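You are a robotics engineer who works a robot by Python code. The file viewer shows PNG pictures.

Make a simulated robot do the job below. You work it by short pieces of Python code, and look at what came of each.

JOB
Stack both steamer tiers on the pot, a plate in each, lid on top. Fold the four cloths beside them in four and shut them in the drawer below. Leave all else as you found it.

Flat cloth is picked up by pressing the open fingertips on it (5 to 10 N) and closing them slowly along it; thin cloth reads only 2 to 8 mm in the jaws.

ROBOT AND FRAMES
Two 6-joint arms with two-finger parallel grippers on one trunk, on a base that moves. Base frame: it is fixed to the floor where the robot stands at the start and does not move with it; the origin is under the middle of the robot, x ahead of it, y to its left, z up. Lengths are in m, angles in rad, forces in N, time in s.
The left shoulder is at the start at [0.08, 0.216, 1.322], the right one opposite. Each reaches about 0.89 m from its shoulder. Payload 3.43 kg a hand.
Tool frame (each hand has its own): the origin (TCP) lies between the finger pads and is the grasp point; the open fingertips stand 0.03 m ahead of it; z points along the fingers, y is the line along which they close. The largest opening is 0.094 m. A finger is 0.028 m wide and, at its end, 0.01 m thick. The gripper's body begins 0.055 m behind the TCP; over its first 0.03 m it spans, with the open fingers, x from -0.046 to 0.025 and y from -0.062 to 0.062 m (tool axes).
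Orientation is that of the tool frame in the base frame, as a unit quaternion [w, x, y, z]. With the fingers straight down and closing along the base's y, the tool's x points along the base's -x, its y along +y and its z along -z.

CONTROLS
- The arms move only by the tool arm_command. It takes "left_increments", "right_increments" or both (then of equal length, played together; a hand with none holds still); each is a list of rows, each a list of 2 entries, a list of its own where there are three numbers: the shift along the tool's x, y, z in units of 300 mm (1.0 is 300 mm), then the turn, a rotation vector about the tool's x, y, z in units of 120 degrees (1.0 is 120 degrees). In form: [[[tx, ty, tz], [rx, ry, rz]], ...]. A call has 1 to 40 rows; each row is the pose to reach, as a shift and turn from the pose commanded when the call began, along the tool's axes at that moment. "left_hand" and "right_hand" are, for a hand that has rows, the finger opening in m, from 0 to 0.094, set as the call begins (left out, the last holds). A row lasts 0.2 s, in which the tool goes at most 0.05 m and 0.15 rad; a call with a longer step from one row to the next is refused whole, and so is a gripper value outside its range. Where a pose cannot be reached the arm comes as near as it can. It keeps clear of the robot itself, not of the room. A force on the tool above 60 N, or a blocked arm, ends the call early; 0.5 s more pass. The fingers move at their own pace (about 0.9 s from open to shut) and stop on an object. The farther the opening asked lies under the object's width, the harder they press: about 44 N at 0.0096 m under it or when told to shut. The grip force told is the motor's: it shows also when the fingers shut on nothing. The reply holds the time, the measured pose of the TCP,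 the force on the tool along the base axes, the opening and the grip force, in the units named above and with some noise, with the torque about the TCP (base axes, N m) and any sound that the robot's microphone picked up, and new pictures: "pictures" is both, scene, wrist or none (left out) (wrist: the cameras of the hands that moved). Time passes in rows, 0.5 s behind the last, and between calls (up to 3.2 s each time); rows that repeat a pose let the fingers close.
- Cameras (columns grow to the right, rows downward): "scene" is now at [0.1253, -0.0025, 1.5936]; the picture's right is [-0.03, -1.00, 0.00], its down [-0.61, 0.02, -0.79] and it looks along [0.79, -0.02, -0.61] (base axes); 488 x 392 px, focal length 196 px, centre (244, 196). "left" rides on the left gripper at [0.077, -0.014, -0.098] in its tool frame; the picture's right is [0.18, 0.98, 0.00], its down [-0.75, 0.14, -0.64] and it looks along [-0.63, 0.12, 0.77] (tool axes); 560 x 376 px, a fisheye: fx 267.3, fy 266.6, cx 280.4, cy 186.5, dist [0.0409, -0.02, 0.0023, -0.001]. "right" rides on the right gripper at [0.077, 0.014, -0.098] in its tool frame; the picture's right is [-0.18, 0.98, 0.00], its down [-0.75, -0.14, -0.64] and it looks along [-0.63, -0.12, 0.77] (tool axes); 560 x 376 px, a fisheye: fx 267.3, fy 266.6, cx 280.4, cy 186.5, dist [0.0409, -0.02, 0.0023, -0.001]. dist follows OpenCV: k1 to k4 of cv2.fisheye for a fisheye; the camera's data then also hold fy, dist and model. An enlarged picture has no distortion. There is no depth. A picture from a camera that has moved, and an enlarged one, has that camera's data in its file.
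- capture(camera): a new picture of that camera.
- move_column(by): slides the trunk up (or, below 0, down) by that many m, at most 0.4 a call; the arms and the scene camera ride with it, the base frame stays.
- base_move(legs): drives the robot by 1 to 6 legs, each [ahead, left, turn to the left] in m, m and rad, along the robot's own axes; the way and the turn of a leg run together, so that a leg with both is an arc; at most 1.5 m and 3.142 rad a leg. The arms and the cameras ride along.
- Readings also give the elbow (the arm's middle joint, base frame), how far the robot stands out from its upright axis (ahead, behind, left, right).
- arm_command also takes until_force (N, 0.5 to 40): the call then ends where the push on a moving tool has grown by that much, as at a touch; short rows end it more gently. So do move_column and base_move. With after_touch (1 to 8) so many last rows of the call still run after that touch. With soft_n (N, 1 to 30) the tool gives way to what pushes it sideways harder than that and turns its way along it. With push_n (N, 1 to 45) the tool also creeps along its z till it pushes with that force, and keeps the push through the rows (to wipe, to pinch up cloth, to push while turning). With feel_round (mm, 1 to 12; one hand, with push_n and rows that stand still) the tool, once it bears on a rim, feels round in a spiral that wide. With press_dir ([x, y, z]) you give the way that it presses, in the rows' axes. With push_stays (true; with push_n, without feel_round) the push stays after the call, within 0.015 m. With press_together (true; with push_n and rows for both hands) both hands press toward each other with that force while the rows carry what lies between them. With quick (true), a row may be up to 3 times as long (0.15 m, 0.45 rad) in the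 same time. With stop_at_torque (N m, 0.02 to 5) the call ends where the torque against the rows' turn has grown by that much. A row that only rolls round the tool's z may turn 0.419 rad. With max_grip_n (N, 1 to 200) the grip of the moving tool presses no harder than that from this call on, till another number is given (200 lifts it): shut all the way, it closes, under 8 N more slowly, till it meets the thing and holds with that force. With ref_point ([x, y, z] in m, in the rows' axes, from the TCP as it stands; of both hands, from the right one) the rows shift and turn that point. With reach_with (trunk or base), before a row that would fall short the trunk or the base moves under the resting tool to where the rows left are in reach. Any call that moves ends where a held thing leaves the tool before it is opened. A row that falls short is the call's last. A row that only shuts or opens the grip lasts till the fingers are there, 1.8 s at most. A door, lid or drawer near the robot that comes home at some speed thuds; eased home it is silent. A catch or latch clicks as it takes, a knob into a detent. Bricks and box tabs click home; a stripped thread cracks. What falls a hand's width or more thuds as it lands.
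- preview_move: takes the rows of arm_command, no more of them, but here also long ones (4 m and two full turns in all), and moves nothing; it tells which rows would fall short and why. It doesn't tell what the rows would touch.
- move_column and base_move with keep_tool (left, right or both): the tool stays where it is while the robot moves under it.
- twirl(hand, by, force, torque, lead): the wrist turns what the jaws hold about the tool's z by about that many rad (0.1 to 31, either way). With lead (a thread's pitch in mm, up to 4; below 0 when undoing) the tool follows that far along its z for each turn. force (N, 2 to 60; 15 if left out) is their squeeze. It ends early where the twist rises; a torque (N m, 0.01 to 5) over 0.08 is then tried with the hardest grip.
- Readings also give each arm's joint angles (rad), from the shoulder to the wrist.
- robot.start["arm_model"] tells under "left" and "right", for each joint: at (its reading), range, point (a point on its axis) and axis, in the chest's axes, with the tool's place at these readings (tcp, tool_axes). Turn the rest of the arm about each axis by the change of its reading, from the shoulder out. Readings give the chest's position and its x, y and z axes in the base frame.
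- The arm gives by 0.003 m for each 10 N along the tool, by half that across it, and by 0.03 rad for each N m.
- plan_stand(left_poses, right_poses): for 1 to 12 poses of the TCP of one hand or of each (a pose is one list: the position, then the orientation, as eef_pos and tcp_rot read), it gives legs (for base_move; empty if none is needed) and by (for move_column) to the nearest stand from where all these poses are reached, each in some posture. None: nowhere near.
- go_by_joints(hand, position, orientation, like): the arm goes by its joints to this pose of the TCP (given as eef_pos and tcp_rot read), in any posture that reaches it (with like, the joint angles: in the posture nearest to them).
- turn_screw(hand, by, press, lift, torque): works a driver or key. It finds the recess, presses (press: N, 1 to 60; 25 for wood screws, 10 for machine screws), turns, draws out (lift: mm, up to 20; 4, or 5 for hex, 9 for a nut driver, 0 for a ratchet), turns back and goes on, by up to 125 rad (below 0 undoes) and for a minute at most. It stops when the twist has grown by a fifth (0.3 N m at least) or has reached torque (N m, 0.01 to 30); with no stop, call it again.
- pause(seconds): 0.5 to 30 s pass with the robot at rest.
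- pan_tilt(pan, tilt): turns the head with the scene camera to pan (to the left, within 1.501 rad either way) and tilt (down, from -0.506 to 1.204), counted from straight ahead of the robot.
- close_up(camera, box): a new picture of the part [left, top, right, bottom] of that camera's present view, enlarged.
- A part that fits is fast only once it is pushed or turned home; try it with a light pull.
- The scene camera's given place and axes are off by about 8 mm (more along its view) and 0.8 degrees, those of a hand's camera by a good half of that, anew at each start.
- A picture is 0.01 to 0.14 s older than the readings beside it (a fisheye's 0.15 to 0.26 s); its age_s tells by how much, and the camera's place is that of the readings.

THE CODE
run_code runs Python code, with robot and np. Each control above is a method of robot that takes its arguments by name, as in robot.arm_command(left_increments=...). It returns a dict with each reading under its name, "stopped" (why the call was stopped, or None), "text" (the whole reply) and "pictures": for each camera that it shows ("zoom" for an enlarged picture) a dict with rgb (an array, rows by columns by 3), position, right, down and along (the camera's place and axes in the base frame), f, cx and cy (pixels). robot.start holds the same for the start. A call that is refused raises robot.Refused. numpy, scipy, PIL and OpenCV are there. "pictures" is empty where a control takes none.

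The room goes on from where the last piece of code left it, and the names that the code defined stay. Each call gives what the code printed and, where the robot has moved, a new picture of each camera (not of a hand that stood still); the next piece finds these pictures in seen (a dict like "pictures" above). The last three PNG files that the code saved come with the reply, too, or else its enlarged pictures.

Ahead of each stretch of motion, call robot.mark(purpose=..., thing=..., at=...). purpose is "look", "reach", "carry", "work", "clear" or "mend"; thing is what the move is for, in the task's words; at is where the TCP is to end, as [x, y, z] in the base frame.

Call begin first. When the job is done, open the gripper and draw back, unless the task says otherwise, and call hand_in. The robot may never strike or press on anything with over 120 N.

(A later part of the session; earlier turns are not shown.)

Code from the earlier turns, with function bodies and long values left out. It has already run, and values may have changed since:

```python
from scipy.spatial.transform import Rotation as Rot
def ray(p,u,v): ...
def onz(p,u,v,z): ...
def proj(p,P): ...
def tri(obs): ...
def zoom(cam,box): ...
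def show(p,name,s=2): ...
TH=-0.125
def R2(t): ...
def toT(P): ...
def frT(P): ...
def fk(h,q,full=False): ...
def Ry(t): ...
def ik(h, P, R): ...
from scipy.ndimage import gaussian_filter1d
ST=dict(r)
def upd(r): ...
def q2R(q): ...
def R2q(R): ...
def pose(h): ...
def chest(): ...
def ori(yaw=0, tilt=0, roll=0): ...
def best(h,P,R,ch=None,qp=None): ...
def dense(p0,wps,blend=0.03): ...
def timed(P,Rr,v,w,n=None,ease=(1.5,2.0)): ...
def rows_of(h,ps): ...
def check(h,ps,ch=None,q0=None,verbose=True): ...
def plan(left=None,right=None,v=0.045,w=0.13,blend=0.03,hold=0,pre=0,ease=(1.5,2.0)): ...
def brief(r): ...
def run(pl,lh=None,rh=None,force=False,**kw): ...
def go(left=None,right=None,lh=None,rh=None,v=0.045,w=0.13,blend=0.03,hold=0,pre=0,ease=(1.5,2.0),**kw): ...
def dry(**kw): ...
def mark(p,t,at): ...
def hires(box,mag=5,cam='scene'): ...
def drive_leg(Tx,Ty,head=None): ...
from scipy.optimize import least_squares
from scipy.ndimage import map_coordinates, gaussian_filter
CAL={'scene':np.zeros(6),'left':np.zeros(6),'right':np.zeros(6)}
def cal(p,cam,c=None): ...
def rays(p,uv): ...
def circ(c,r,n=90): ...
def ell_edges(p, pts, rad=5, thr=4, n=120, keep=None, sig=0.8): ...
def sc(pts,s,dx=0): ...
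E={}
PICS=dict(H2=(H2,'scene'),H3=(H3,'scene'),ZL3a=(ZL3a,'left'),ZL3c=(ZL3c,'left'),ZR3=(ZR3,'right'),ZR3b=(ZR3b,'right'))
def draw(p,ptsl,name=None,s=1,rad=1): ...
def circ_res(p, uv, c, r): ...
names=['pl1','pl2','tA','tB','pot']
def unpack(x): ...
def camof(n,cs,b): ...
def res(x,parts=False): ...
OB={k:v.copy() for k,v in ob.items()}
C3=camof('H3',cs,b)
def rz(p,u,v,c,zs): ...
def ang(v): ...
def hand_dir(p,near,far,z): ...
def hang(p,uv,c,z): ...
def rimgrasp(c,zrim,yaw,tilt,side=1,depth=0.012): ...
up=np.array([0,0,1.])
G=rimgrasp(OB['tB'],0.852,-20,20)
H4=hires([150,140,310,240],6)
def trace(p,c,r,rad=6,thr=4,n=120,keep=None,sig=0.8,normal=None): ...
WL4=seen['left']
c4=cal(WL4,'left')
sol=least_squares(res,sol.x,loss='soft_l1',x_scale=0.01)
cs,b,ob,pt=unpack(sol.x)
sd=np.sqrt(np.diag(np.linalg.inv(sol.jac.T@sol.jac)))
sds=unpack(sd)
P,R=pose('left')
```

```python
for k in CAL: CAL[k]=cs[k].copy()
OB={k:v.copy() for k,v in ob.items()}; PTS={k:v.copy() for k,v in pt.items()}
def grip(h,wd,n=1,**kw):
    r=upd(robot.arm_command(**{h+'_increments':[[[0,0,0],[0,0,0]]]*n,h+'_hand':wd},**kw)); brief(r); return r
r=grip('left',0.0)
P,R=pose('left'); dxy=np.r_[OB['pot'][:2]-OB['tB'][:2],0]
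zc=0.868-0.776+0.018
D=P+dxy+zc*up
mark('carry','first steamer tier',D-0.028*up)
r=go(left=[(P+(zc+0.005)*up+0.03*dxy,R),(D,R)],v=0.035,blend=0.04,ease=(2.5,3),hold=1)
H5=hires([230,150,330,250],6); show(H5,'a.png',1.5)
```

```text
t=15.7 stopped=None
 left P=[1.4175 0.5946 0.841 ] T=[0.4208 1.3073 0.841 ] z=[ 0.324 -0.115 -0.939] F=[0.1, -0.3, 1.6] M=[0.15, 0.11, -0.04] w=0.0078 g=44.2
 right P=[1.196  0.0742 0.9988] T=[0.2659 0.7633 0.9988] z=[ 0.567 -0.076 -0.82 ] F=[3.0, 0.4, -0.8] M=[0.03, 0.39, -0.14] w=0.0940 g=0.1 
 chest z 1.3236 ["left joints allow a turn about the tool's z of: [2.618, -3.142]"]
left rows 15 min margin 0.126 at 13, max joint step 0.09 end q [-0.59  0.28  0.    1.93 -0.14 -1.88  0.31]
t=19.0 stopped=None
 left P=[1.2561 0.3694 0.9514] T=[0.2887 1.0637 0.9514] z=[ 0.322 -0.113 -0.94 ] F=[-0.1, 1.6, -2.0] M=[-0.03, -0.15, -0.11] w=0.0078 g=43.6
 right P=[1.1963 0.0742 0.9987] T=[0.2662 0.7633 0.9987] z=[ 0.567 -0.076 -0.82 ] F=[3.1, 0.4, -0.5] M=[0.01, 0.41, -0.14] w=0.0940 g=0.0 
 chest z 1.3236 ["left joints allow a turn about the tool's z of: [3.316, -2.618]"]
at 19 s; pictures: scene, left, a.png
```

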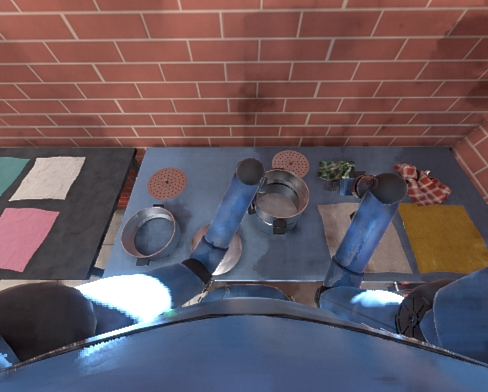

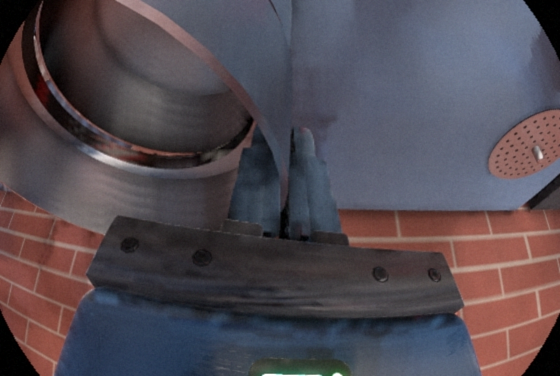

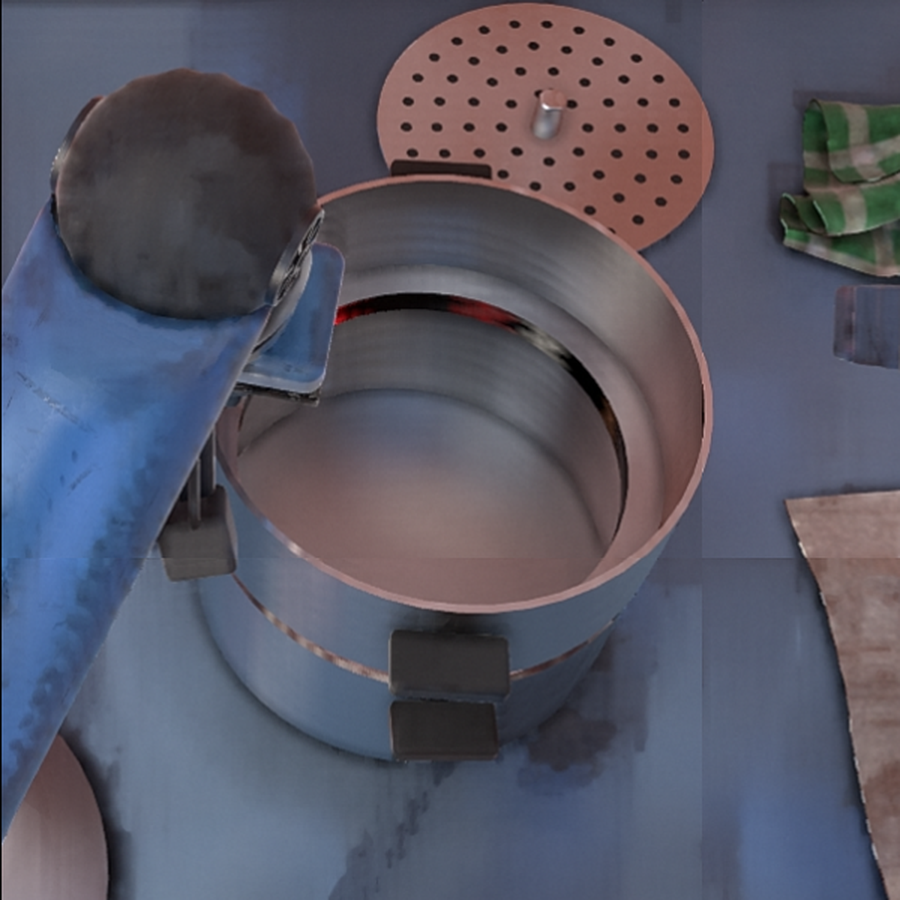

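```python
def circ_res3(p,uv,c,r,nrm):
    Rn=Rot.align_vectors([nrm],[[0,0,1]])[0].as_matrix()
    q=dict(p); q['position']=Rn.T@(np.array(p['position'])-c)
    for k in('right','down','along'): q[k]=Rn.T@p[k]
    return circ_res(q,uv,np.zeros(3),r)
def fit3(obs,c0,r,fixz=False,tilt=True,zs=0.01):
    def f(x):
        n=np.array([x[3],x[4],1.]);n/=np.linalg.norm(n); o=[]
        for p,uv,rr,dz,s in obs: o.append(circ_res3(p,uv,x[:3]+dz*n,rr,n)/s/np.sqrt(max(len(uv)/15,1)))
        return np.r_[np.concatenate(o),(x[2]-c0[2])/zs,x[3:5]/(0.1 if tilt else 1e-4)]
    s=least_squares(f,np.r_[c0[:3],0,0],loss='soft_l1',x_scale=0.01); return s.x,np.sqrt(np.diag(np.linalg.inv(s.jac.T@s.jac))),np.sqrt((s.fun**2).mean())
c5=cal(H5,'scene'); WL5=seen['left']; l5=cal(WL5,'left')
e5=ell_edges(H5,sc([(430,175),(330,193),(712,400),(470,612),(630,240),(320,565),(640,555),(222,450)],1.5),keep=lambda u,v:u>220 or v>330)
P,R=pose('left'); cexp=P+R@np.array([-0.0074,-0.0984,-0.0105]); print('expected',cexp,'pot',OB['pot'])
x=fit3([(c5,e5,0.1002,0,0.001)],cexp,0.1002); print(x)
el=trace(l5,cexp,0.1002,rad=12,thr=3,keep=lambda u,v:u>110 and v<105)
ep=trace(c5,OB['pot'],0.1001,rad=4,thr=4,keep=lambda u,v:v>385 and(160<u<255 or 345<u<400)); print('pot edge res',circ_res(c5,ep,OB['pot'][:3],0.1001).mean())
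n=np.array([x[0][3],x[0][4],1]);Rn=Rot.align_vectors([n/np.linalg.norm(n)],[[0,0,1]])[0].as_matrix()
rim=circ([0,0,0],.1002,60)@Rn.T+x[0][:3]; inn=circ([0,0,-0.064],.083,60)@Rn.T+x[0][:3]
draw(H5,[e5,proj(c5,circ(OB['pot'][:3],.1001,60)),proj(c5,inn),ep],'a.png',1.5,2)
draw(WL5,[el,proj(l5,rim),proj(l5,inn),proj(l5,circ(cexp,.1002,60))],'b.png',2,2)
```

```text
expected [1.2257 0.2757 0.9634] pot [1.2258 0.2755 0.8685 0.1001]
(array([ 1.2209,  0.2787,  0.9605, -0.0088, -0.0018]), array([0.0021, 0.0016, 0.0042, 0.0139, 0.011 ]), np.float64(0.32129451095775724))
pot edge res -0.0003298464149316267
at 19 s; pictures: a.png, b.png
```

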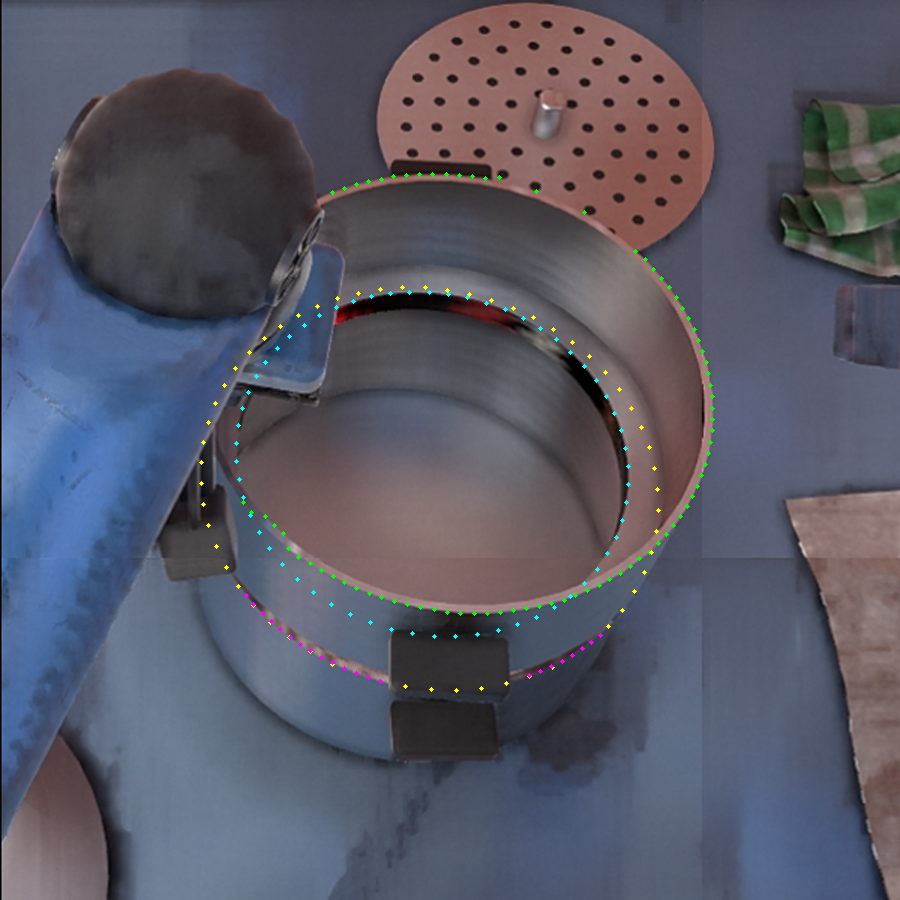

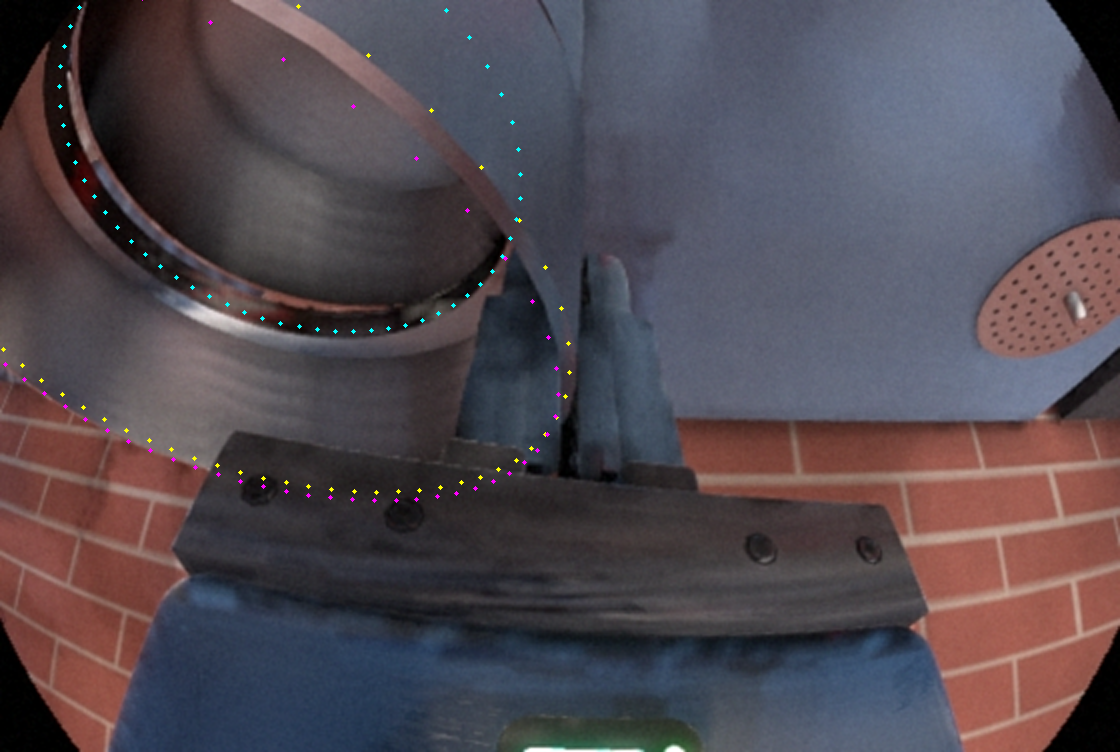

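```python
el=np.array(sc([(287,0),(345,39),(400,85),(470,163),(512,222)],2))
ei=np.array(sc([(46,50),(62,170),(150,283),(340,336),(470,306)],2))
es=np.array(sc([(340,309),(420,292),(520,318),(590,373),(629,470),(607,565)],1.5))
x=fit3([(c5,e5,0.1002,0,0.001),(l5,el,0.1002,0,0.01),(l5,ei,0.083,-0.064,0.006),(c5,es,0.083,-0.064,0.002)],cexp,0.1002); print(x)
n=np.array([x[0][3],x[0][4],1]); foot=x[0][:3]-0.077*n; print('foot',foot,'corr',OB['pot'][:2]-foot[:2])
```

```text
(array([ 1.2181,  0.2811,  0.9664,  0.0062, -0.0006]), array([0.0006, 0.0005, 0.0011, 0.0047, 0.0052]), np.float64(0.6185722800590068))
foot [1.2176 0.2811 0.8894] corr [ 0.0082 -0.0056]
at 19 s; pictures: none, as the robot has not moved
```

```python
P,R=pose('left'); d=np.array([0.0063,-0.0043,0])
mark('carry','first steamer tier',P+d-0.029*up)
r=go(left=[(P+d-0.010*up,R),(P+d-0.034*up,R)],v=0.006,blend=0.005,ease=(0.5,1),until_force=6)
print('down',ST['left_eef_pos'][2]-P[2])
H6=hires([240,160,320,245],6); show(H6,'a.png',1.6)
```

```text
left rows 7 min margin 0.135 at 0, max joint step 0.02 end q [-0.59  0.26  0.    1.85 -0.13 -1.78  0.32]
t=21.2 stopped=stopped in row 7 (left hand): the force on the tool changed by as much as was asked; the commanded pose now lies on the row's line, as far along as the tool got
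 left P=[1.2631 0.3649 0.9209] T=[0.2962 1.0601 0.9209] z=[ 0.324 -0.113 -0.939] F=[0.5, 2.1, -0.6] M=[-0.14, -0.23, -0.07] w=0.0078 g=44.2
 right P=[1.1964 0.0741 0.9985] T=[0.2663 0.7633 0.9985] z=[ 0.567 -0.076 -0.82 ] F=[2.8, 0.7, -0.2] M=[0.0, 0.42, -0.08] w=0.0940 g=0.1 
 chest z 1.3235 ["left joints allow a turn about the tool's z of: [3.316, -2.618]", "stopped in row 7 (left hand): the force on the tool changed by as much as was asked; the commanded pose now lies on the row's line, as far along as the tool got"]
down -0.03049999999999997
at 21 s; pictures: scene, left, a.png
```

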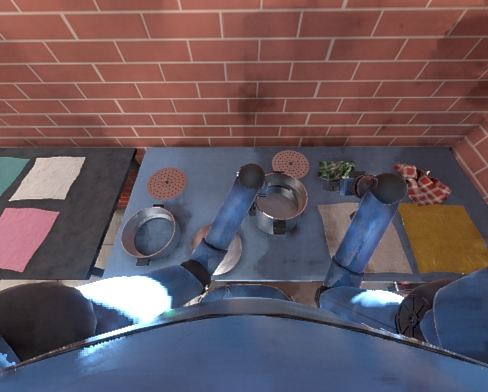

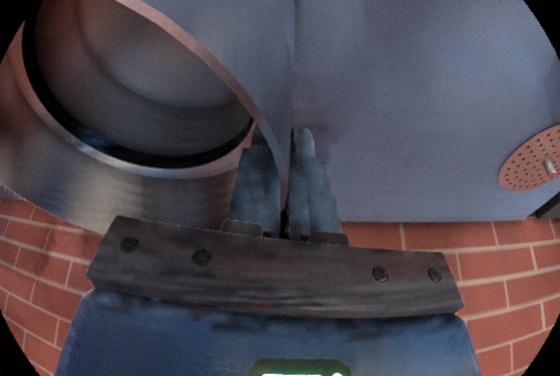

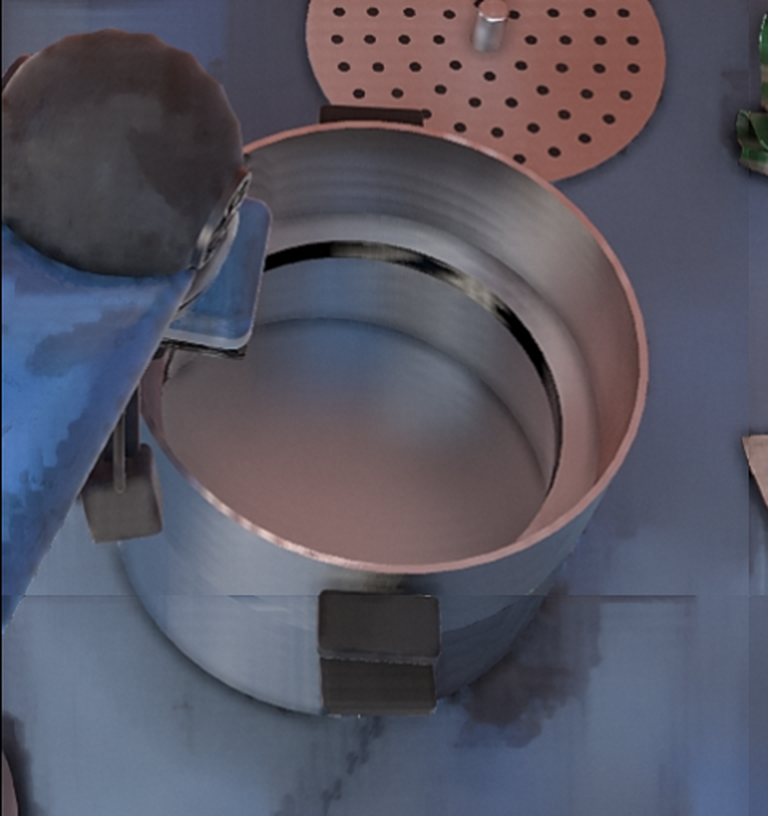

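```python
P,R=pose('left')
GA=rimgrasp(OB['tA'],0.853,-20,20)
def peggrasp(c,yaw,tilt=20,z=0.8165):
    a=np.radians(yaw); f=np.array([np.cos(a),np.sin(a),0])
    return np.array([c[0],c[1],z])-0.007*f,ori(yaw,tilt)
GP=peggrasp(OB['pl2'],-5)
print('A',GA[0],best('left',*GA),best('left',GA[0]+0.08*up,GA[1]),'P',GP[0],best('right',*GP))
mark('clear','first steamer tier',P+0.06*up)
r=grip('left',0.035)
P,R=pose('left')
wl=[(P+0.055*up-0.01*R[:,2],ori(-20,24)),(GA[0]+0.11*up,ori(-20,26)),(GA[0]+0.05*up,GA[1]),GA]
wr=[(GP[0]+0.07*up-0.02*GP[1][:,2],GP[1]),GP]
pl=plan(left=wl,right=wr,v=0.042,blend=0.035,ease=(2.5,4))
for h in pl: check(h,pl[h])
print(robot.preview_move(**{h+'_increments':rows_of(h,ps) for h,ps in pl.items()})['text'])
print(np.array([toT(p[0]) for p in pl['left']]))
```

```text
A [1.2165 0.8737 0.841 ] (array([ 0.8424,  0.0195,  0.    ,  1.9   ,  0.3078, -1.7353, -0.9812]), np.float64(0.27182665000946127)) (array([ 0.8425,  0.0981,  0.    ,  2.0739,  0.3311, -1.9752, -0.8989]), np.float64(0.03188104375913481)) P [1.4693 0.141  0.8165] (array([ 0.0258,  0.7279,  0.    ,  0.7504,  0.0262, -1.1296, -0.0768]), np.float64(0.5320662193831729))
t=22.2 stopped=None
 left P=[1.2624 0.365  0.9209] T=[0.2955 1.0601 0.9209] z=[ 0.325 -0.119 -0.938] F=[2.0, 1.6, 2.1] M=[-0.31, 0.15, -0.08] w=0.0348 g=0.1
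 right P=[1.1961 0.0742 0.9987] T=[0.266  0.7633 0.9987] z=[ 0.567 -0.076 -0.82 ] F=[2.9, 0.7, -0.2] M=[0.02, 0.45, -0.09] w=0.0940 g=0.0 
 chest z 1.3236 ["left joints allow a turn about the tool's z of: [3.316, -2.618]"]
left rows 20 min margin 0.019 at 14, max joint step 0.14 end q [ 0.84  0.02  0.    1.9   0.31 -1.73 -0.98]
right rows 20 min margin 0.201 at 0, max joint step 0.15 end q [ 0.03  0.73  0.    0.75  0.03 -1.13 -0.08]
every row is in reach
[[0.2951 1.0602 0.9292]
 [0.2938 1.0607 0.9533]
 [0.2887 1.0779 0.9823]
 [0.2804 1.1165 0.9815]
 [0.2722 1.1551 0.9788]
 [0.264  1.1938 0.9761]
 [0.2558 1.2324 0.9735]
 [0.2476 1.2711 0.9708]
 [0.2394 1.3097 0.9682]
 [0.2312 1.3483 0.9655]
 [0.223  1.387  0.9628]
 [0.2148 1.4256 0.9602]
 [0.2066 1.4643 0.9575]
 [0.1985 1.5029 0.9549]
 [0.1903 1.5413 0.9506]
 [0.1866 1.5588 0.9192]
 [0.1865 1.5591 0.8848]
 [0.1865 1.5591 0.8603]
 [0.1865 1.5591 0.8457]
 [0.1865 1.5591 0.841 ]]
at 22 s; pictures: scene, left
```

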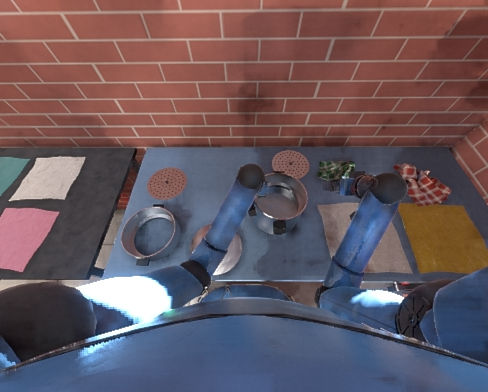

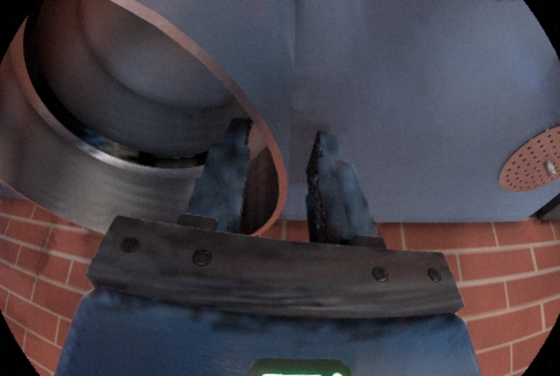

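```python
wl[0]=(P+0.068*up-0.008*R[:,2],ori(-20,25))
mark('reach','second steamer tier and first plate',GA[0])
r=go(left=wl,right=wr,rh=0.045,v=0.042,blend=0.03,ease=(2.5,4),hold=1)
WL7=seen['left'] if False else robot.capture(camera='left')['pictures']['left']; WR7=robot.capture(camera='right')['pictures']['right']
a=zoom('right',[200,80,360,200]); H7=hires([240,140,330,240],6); show(H7,'a.png',1.4); show(a,'b.png',1)
```

```text
left rows 21 min margin 0.017 at 14, max joint step 0.15 end q [ 0.84  0.02  0.    1.9   0.31 -1.73 -0.98]
right rows 21 min margin 0.201 at 0, max joint step 0.15 end q [ 0.03  0.73  0.    0.75  0.03 -1.13 -0.08]
t=26.6 stopped=None
 left P=[1.2174 0.8743 0.8424] T=[0.1874 1.5598 0.8424] z=[ 0.318 -0.116 -0.941] F=[0.4, 0.1, 4.6] M=[0.0, 0.28, -0.01] w=0.0348 g=0.0
 right P=[1.4699 0.1414 0.8164] T=[0.5293 0.8641 0.8164] z=[ 0.339 -0.035 -0.94 ] F=[3.2, 1.3, 0.6] M=[-0.26, 0.48, 0.02] w=0.0449 g=0.1 
 chest z 1.3236 ["left joints allow a turn about the tool's z of: [1.92, -3.84]", "right joints allow a turn about the tool's z of: [2.967, -2.793]"]
at 27 s; pictures: scene, right, left, a.png, b.png
```

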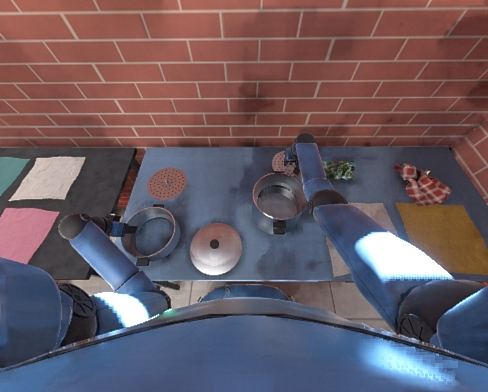

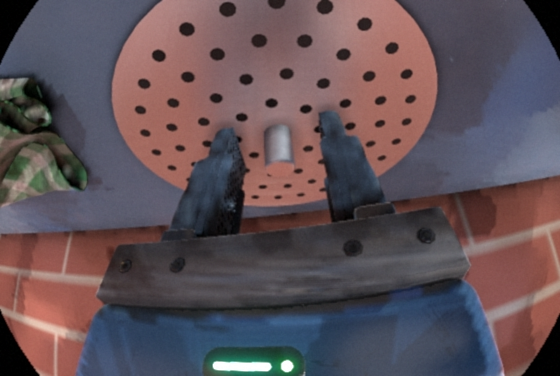

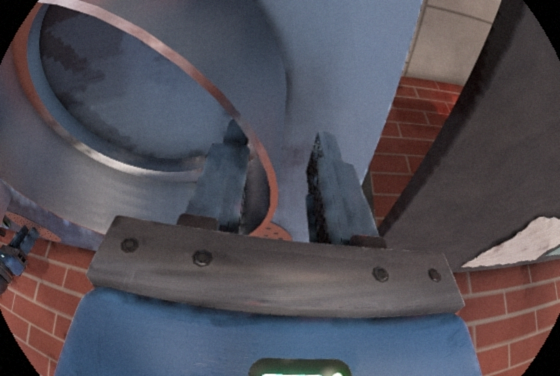

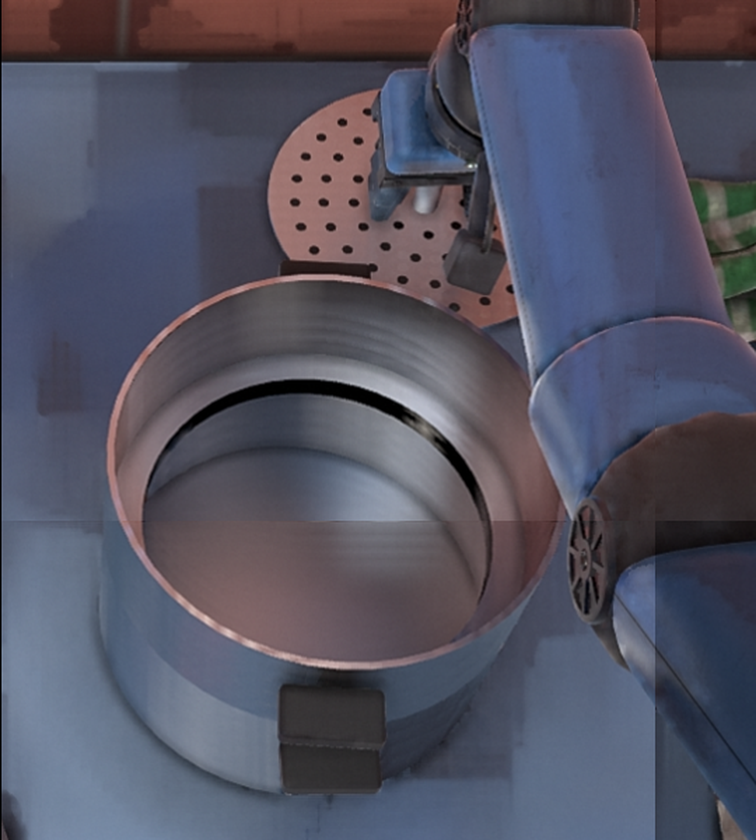

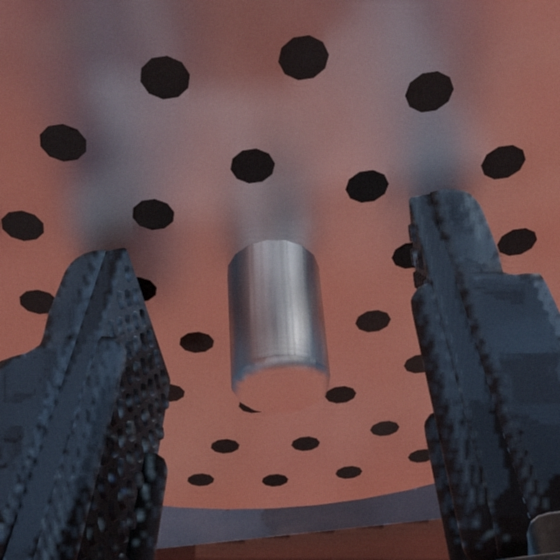

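```python
c7=cal(H7,'scene')
e7=trace(c7,np.array([*OB['pot'][:2],0.933]),0.1002,rad=8,keep=lambda u,v:u<365 or v>400)
x=fit3([(c7,e7,0.1002,0,0.001)],np.array([*OB['pot'][:2],0.9345]),0.1,zs=0.002); print('tier1 rim',x,len(e7)); T1=x[0][:3].copy()
r7=cal(WR7,'right'); e=trace(r7,OB['pl2'],0.093,rad=10,keep=lambda u,v:v<160 or 245<u<320); print('plate in right cam',fit3([(r7,e,0.093,0,0.003)],OB['pl2'],0.093),OB['pl2'])
Z=[[[0,0,0],[0,0,0]]]
r=upd(robot.arm_command(left_increments=Z,right_increments=Z,left_hand=0.0,right_hand=0.0)); brief(r)
PR0=pose('right'); PL0=pose('left')
mark('carry','first plate',PR0[0]+0.13*up)
r=upd(robot.move_column(by=0.13)); brief(r)
```

```text
tier1 rim (array([ 1.2258,  0.2756,  0.9338,  0.004 , -0.0014]), array([0.0009, 0.0005, 0.0017, 0.0082, 0.0114]), np.float64(0.08235638312588488)) 89
plate in right cam (array([1.4747, 0.1386, 0.7815, 0.0017, 0.0007]), array([0.0003, 0.0003, 0.0003, 0.0058, 0.006 ]), np.float64(0.07069842287261965)) [1.4762 0.1404 0.7805 0.0928]
t=27.8 stopped=None
 left P=[1.2169 0.8741 0.8423] T=[0.1869 1.5596 0.8423] z=[ 0.321 -0.109 -0.941] F=[1.5, 0.9, 2.5] M=[0.13, 0.06, -0.12] w=0.0081 g=44.2
 right P=[1.4693 0.141  0.8167] T=[0.5287 0.8637 0.8167] z=[ 0.339 -0.035 -0.94 ] F=[3.3, 0.9, 1.3] M=[-0.2, 0.51, -0.07] w=0.0147 g=43.8 
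 chest z 1.3236 ["left joints allow a turn about the tool's z of: [1.92, -3.84]", "right joints allow a turn about the tool's z of: [2.967, -2.793]"]
t=30.0 stopped=None
 left P=[1.2169 0.8746 0.9713] T=[0.1869 1.5601 0.9713] z=[ 0.319 -0.118 -0.94 ] F=[0.8, 1.0, -1.4] M=[0.06, -0.15, -0.19] w=0.0081 g=43.9
 right P=[1.4694 0.1412 0.946 ] T=[0.5288 0.8639 0.946 ] z=[ 0.338 -0.035 -0.941] F=[2.0, 0.7, -0.9] M=[-0.07, 0.31, -0.08] w=0.0147 g=44.0 
 chest z 1.4539
at 30 s; pictures: scene, right, left
```

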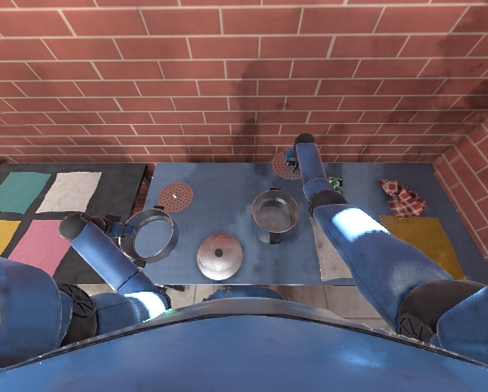

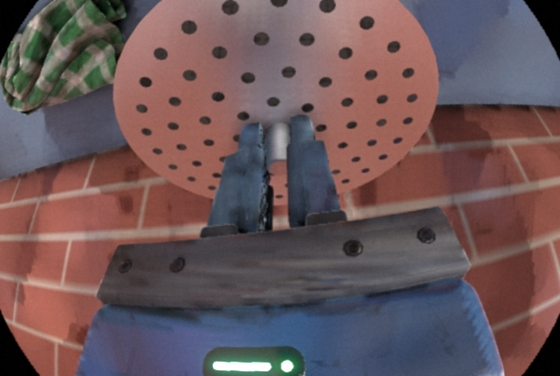

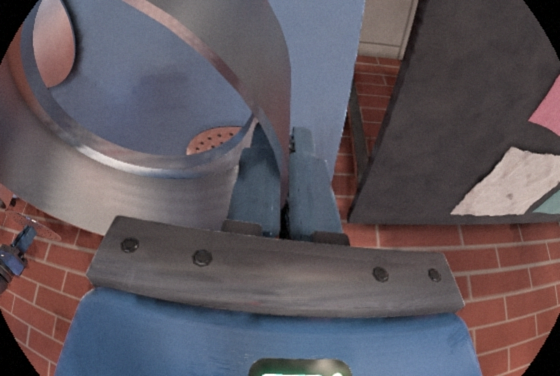

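```python
P,R=pose('right'); off=OB['pl2'][:3]-PR0[0]; print(off)
D=np.r_[T1[:2]-off[:2],0.985]
mark('carry','first plate',[*D[:2],0.909])
r=go(right=[(np.r_[P[:2]+0.12*(D[:2]-P[:2]),1.0],R),(np.r_[P[:2]+0.9*(D[:2]-P[:2]),0.998],R),(D,R)],v=0.035,blend=0.035,ease=(2,3),hold=1)
H8=hires([240,160,320,250],6); show(H8,'a.png',1.6); WR8=robot.capture(camera='right')['pictures']['right']
```

```text
[ 0.0069 -0.0006 -0.0362]
right rows 13 min margin 0.352 at 8, max joint step 0.20 end q [-0.27 -0.05  0.    2.02 -0.08 -1.63  0.21]
t=32.8 stopped=None
 left P=[1.217  0.8747 0.9718] T=[0.1869 1.5602 0.9718] z=[ 0.321 -0.119 -0.94 ] F=[0.7, 1.2, -1.5] M=[0.04, -0.18, -0.18] w=0.0081 g=44.4
 right P=[1.2183 0.2753 0.9852] T=[0.263  0.9656 0.9852] z=[ 0.338 -0.035 -0.941] F=[2.6, -0.6, -2.8] M=[0.15, 0.23, 0.06] w=0.0147 g=44.0 
 chest z 1.4539 ["right joints allow a turn about the tool's z of: [2.793, -3.142]"]
at 33 s; pictures: scene, right, a.png
```

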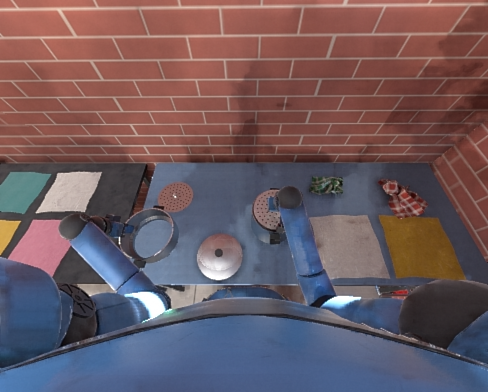

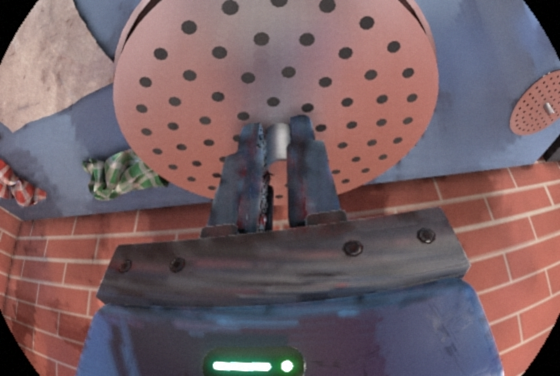

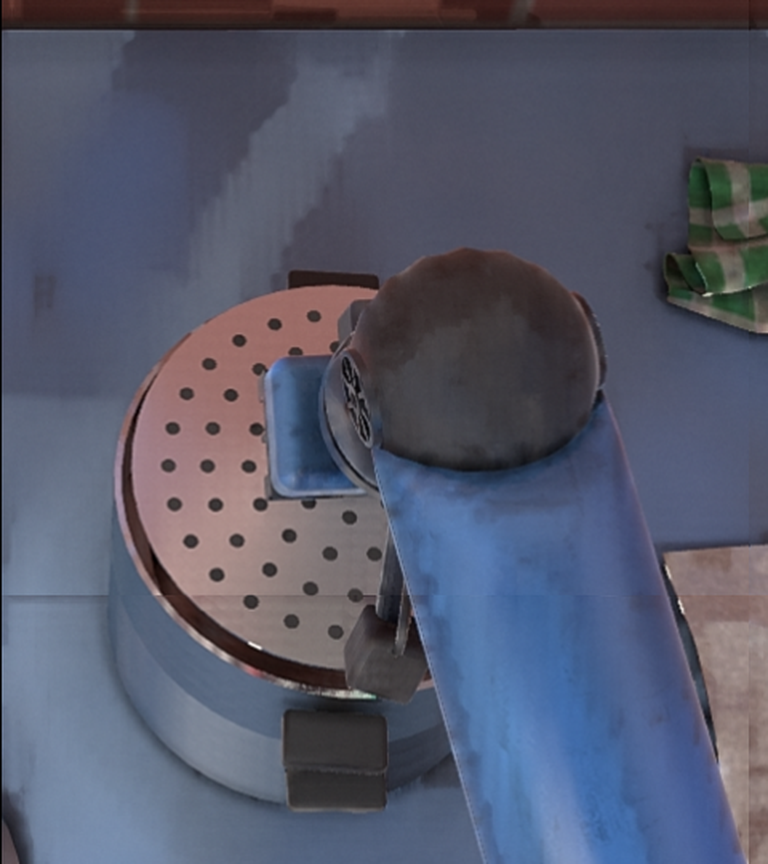

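```python
c8=cal(H8,'scene'); P,R=pose('right'); pe=P+off
ep=np.array(sc([(330,285),(270,294),(200,328),(160,370),(137,420),(133,480),(150,548),(200,618),(260,658),(335,673)],1.6))
et=np.array(sc([(150,372),(125,420),(116,475),(125,535),(165,612),(225,666),(290,690),(340,697)],1.6))
print('plate',fit3([(c8,ep,0.093,0,0.001)],pe,0.093,tilt=False,zs=0.0005)[0],pe)
print('tier',fit3([(c8,et,0.1002,0,0.001)],T1,0.093,tilt=False,zs=0.0005)[0],T1)
r8=cal(WR8,'right')
draw(H8,[proj(c8,circ(pe,.093,60)),proj(c8,circ(T1,.1002,60))],'a.png',1.6,2)
draw(WR8,[proj(r8,circ(pe,.093,60)),proj(r8,circ(T1,.1002,60))],'b.png',2,2)
```

```text
plate [ 1.2232  0.2766  0.9491 -0.      0.    ] [1.2252 0.2747 0.949 ]
tier [ 1.2245  0.2751  0.9338 -0.      0.    ] [1.2258 0.2756 0.9338]
at 33 s; pictures: a.png, b.png
```

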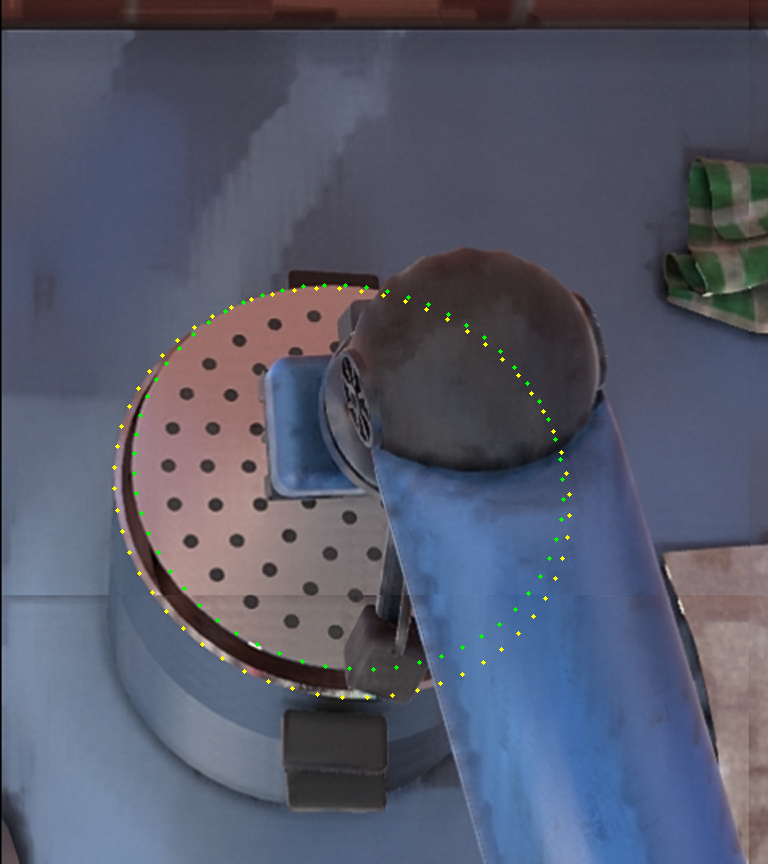

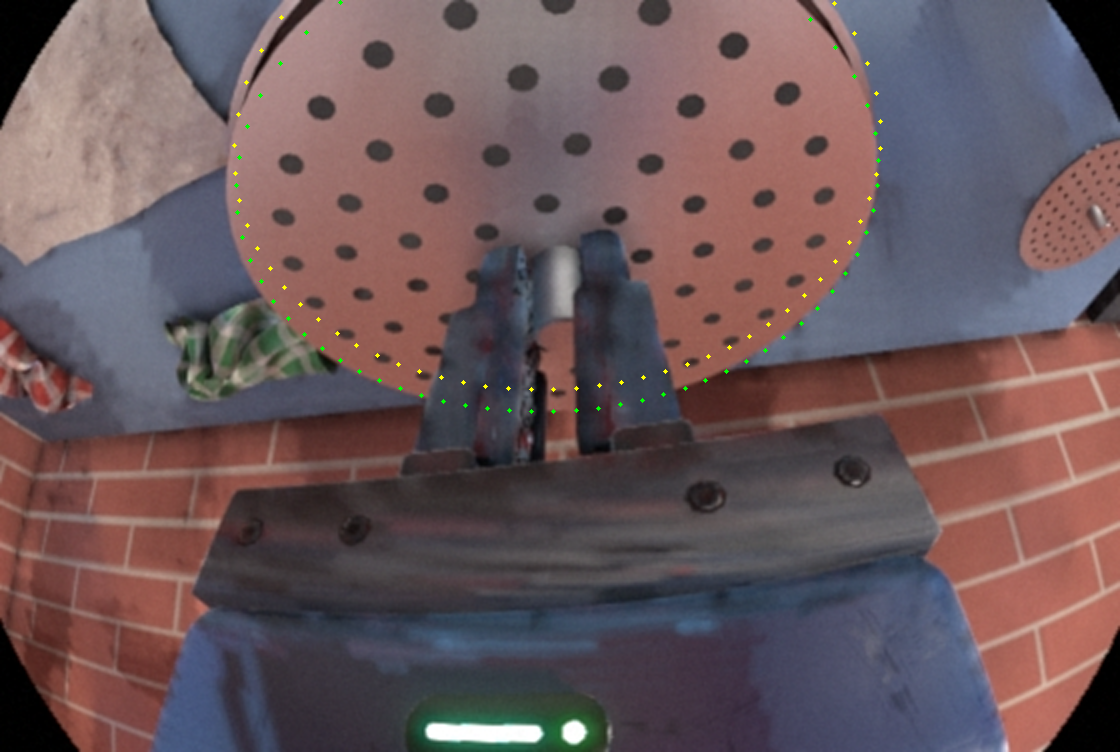

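```python
P,R=pose('right'); d=np.array([0.0011,-0.0011,0])
r=go(right=[(P+d-0.01*up,R),(np.r_[(P+d)[:2],0.904],R)],v=0.008,blend=0.004,ease=(0.5,1),until_force=6)
H9=hires([240,160,320,250],6); show(H9,'a.png',1.4)
```

```text
right rows 11 min margin 0.393 at 0, max joint step 0.03 end q [-0.26 -0.08  0.    1.79 -0.08 -1.38  0.22]
t=36.7 stopped=stopped in row 11 (right hand): the force on the tool changed by as much as was asked; the commanded pose now lies on the row's line, as far along as the tool got
 left P=[1.2172 0.8747 0.9717] T=[0.1871 1.5602 0.9717] z=[ 0.319 -0.118 -0.94 ] F=[0.6, 0.5, -1.5] M=[0.09, -0.05, -0.12] w=0.0081 g=43.7
 right P=[1.2205 0.2748 0.9107] T=[0.2652 0.9654 0.9107] z=[ 0.34  -0.033 -0.94 ] F=[2.1, 0.7, 0.4] M=[0.0, 0.36, -0.02] w=0.0147 g=43.7 
 chest z 1.4538 ["right joints allow a turn about the tool's z of: [2.793, -3.142]", "stopped in row 11 (right hand): the force on the tool changed by as much as was asked; the commanded pose now lies on the row's line, as far along as the tool got"]
at 37 s; pictures: scene, right, a.png
```

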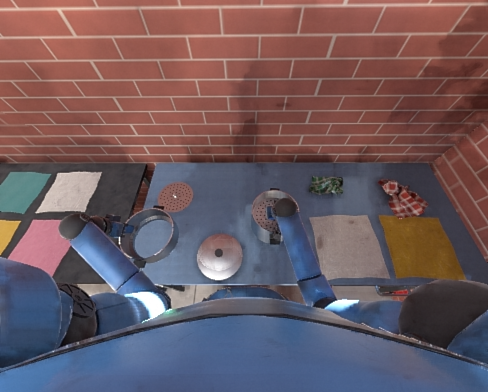

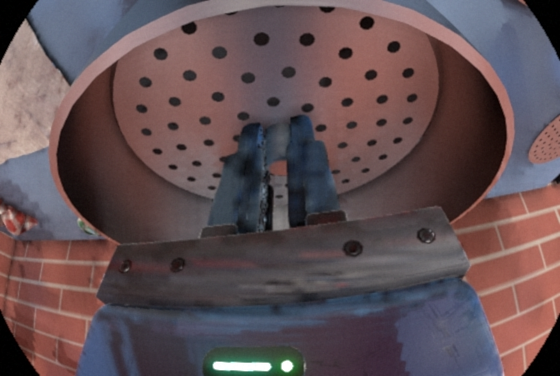

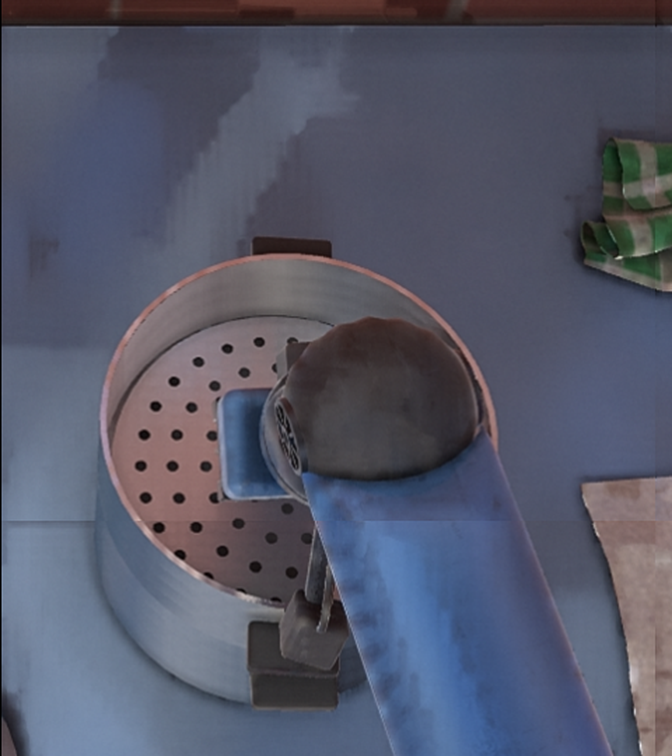

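```python
mark('clear','first plate',frT([0.27,0.70,1.04]))
r=grip('right',0.035)
P,R=pose('right'); PL,RL=pose('left')
wr=[(P+0.09*up,R),(frT([0.27,0.70,1.04]),ori(-10,25))]
c=np.r_[T1[:2],0]; Rz=R2(np.radians(2.5))
D=c+Rz@(np.array([1.2631,0.3649,0])-c)+(0.9209+0.0655+0.001+0.028)*up
wl=[(PL+0.25*(D-PL)*[1,1,0]+(D[2]+0.012-PL[2])*up,RL),(PL+0.9*(D-PL)*[1,1,0]+(D[2]+0.008-PL[2])*up,Rz@RL),(D,Rz@RL)]
pl=plan(left=wl,v=0.04,blend=0.04,ease=(3,3),hold=1)
pr=plan(right=wr,v=0.04,blend=0.03,ease=(2.5,2))['right']
n=len(pl['left']); pl['right']=pr+[pr[-1]]*(n-len(pr)); print(len(pr),n)
mark('carry','second steamer tier',D-0.028*up)
r=run(pl)
H10=hires([240,155,320,250],6); show(H10,'a.png',1.6); WL10=robot.capture(camera='left')['pictures']['left']
```

```text
t=37.5 stopped=None
 left P=[1.2168 0.8747 0.9719] T=[0.1867 1.5602 0.9719] z=[ 0.321 -0.119 -0.94 ] F=[0.9, 0.4, -1.3] M=[0.13, 0.01, -0.13] w=0.0081 g=44.0
 right P=[1.2193 0.274  0.9106] T=[0.2641 0.9645 0.9106] z=[ 0.338 -0.033 -0.941] F=[1.7, 0.7, 0.7] M=[-0.05, 0.44, -0.05] w=0.0347 g=0.0 
 chest z 1.4539 ["right joints allow a turn about the tool's z of: [2.793, -3.142]"]
11 18
left rows 18 min margin 0.182 at 4, max joint step 0.13 end q [-0.6   0.22  0.    1.79 -0.14 -1.69  0.39]
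right rows 18 min margin 0.289 at 10, max joint step 0.12 end q [ 0.51  0.07  0.    2.05  0.2  -1.72 -0.4 ]
t=41.4 stopped=None
 left P=[1.2591 0.366  1.0154] T=[0.2921 1.0607 1.0154] z=[ 0.326 -0.107 -0.939] F=[0.9, 1.7, -0.3] M=[-0.03, 0.18, -0.11] w=0.0081 g=44.2
 right P=[1.1929 0.01   1.0393] T=[0.2708 0.6992 1.0393] z=[ 0.419 -0.07  -0.905] F=[0.9, 1.5, -0.3] M=[-0.14, 0.18, -0.15] w=0.0347 g=0.0 
 chest z 1.4539 ["left joints allow a turn about the tool's z of: [3.316, -2.618]", "right joints allow a turn about the tool's z of: [3.316, -2.443]"]
at 41 s; pictures: scene, right, left, a.png
```

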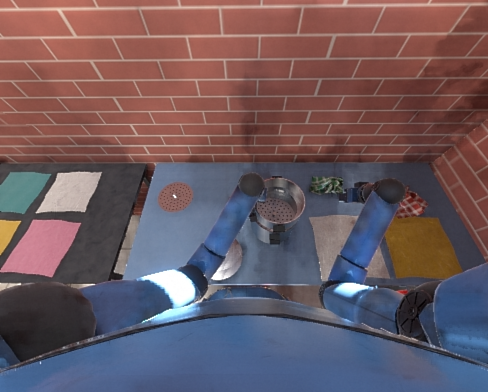

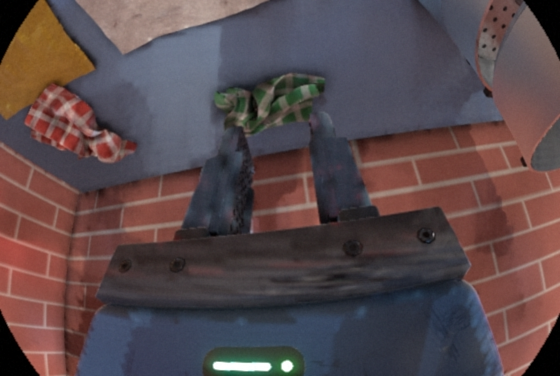

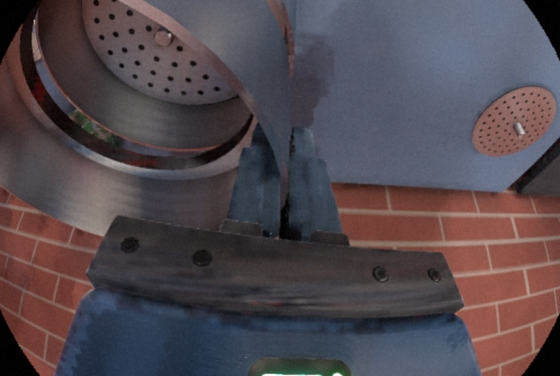

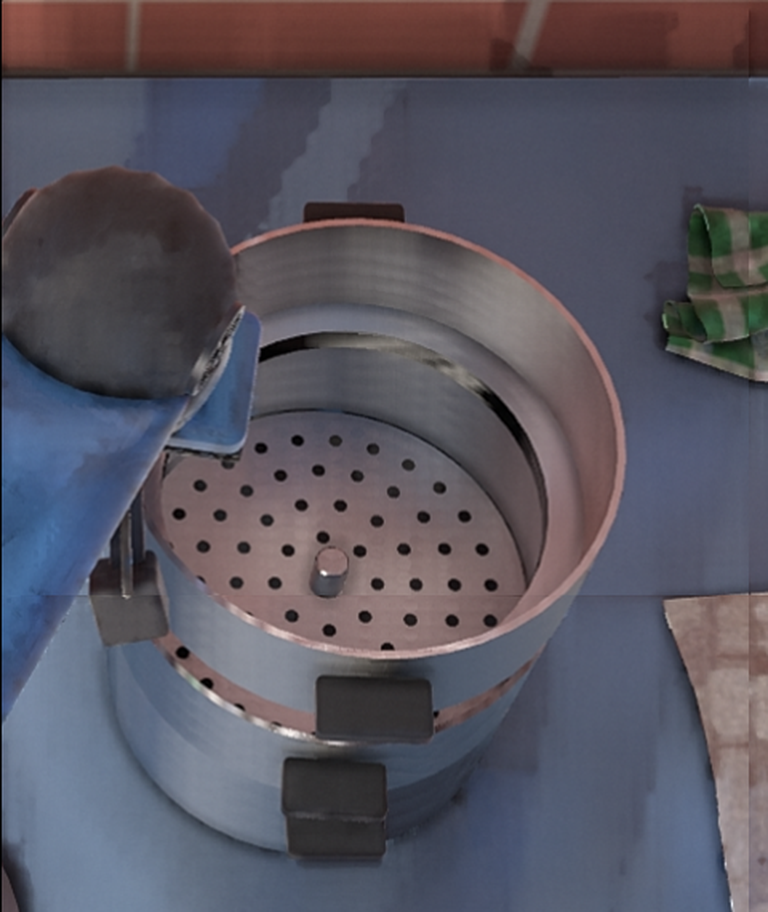

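```python
c10=cal(H10,'scene'); P,R=pose('left')
e10=ell_edges(H10,sc([(350,218),(240,243),(626,440),(385,658),(530,280),(250,620),(560,595),(160,535)],1.6),keep=lambda u,v:(u>150 and v<200) or u>300 or (v>380))
ce=np.array([*T1[:2],P[2]+0.0115])
print(fit3([(c10,e10,0.1002,0,0.001)],ce,0.1,zs=0.001), ce)
print(fit3([(c10,e10,0.1002,0,0.001)],ce,0.1,zs=0.01))
et=np.array(sc([(170,676),(240,717),(280,733),(315,742),(445,733),(490,708),(525,675)],1.6))
print('tier1',fit3([(c10,et,0.1002,0,0.001)],T1,0.093,tilt=False,zs=0.0005)[0],T1)
bl=((WL10['rgb'].astype(int)+WL5['rgb'])//2).astype(np.uint8); show(bl,'b.png',2)
draw(H10,[e10,proj(c10,circ(ce,.1002,60)),proj(c10,circ(T1,.1002,60))],'a.png',1.6,2)
```

```text
(array([ 1.2269,  0.2751,  1.0269, -0.0021,  0.0218]), array([0.0005, 0.0006, 0.001 , 0.0074, 0.012 ]), np.float64(0.07458390111986156)) [1.2258 0.2756 1.0269]
(array([1.2265, 0.2754, 1.0277, 0.0002, 0.0214]), array([0.0025, 0.0021, 0.0055, 0.0172, 0.0121]), np.float64(0.07268721760928554))
tier1 [ 1.2249  0.2754  0.9338  0.     -0.    ] [1.2258 0.2756 0.9338]
at 41 s; pictures: b.png, a.png
```

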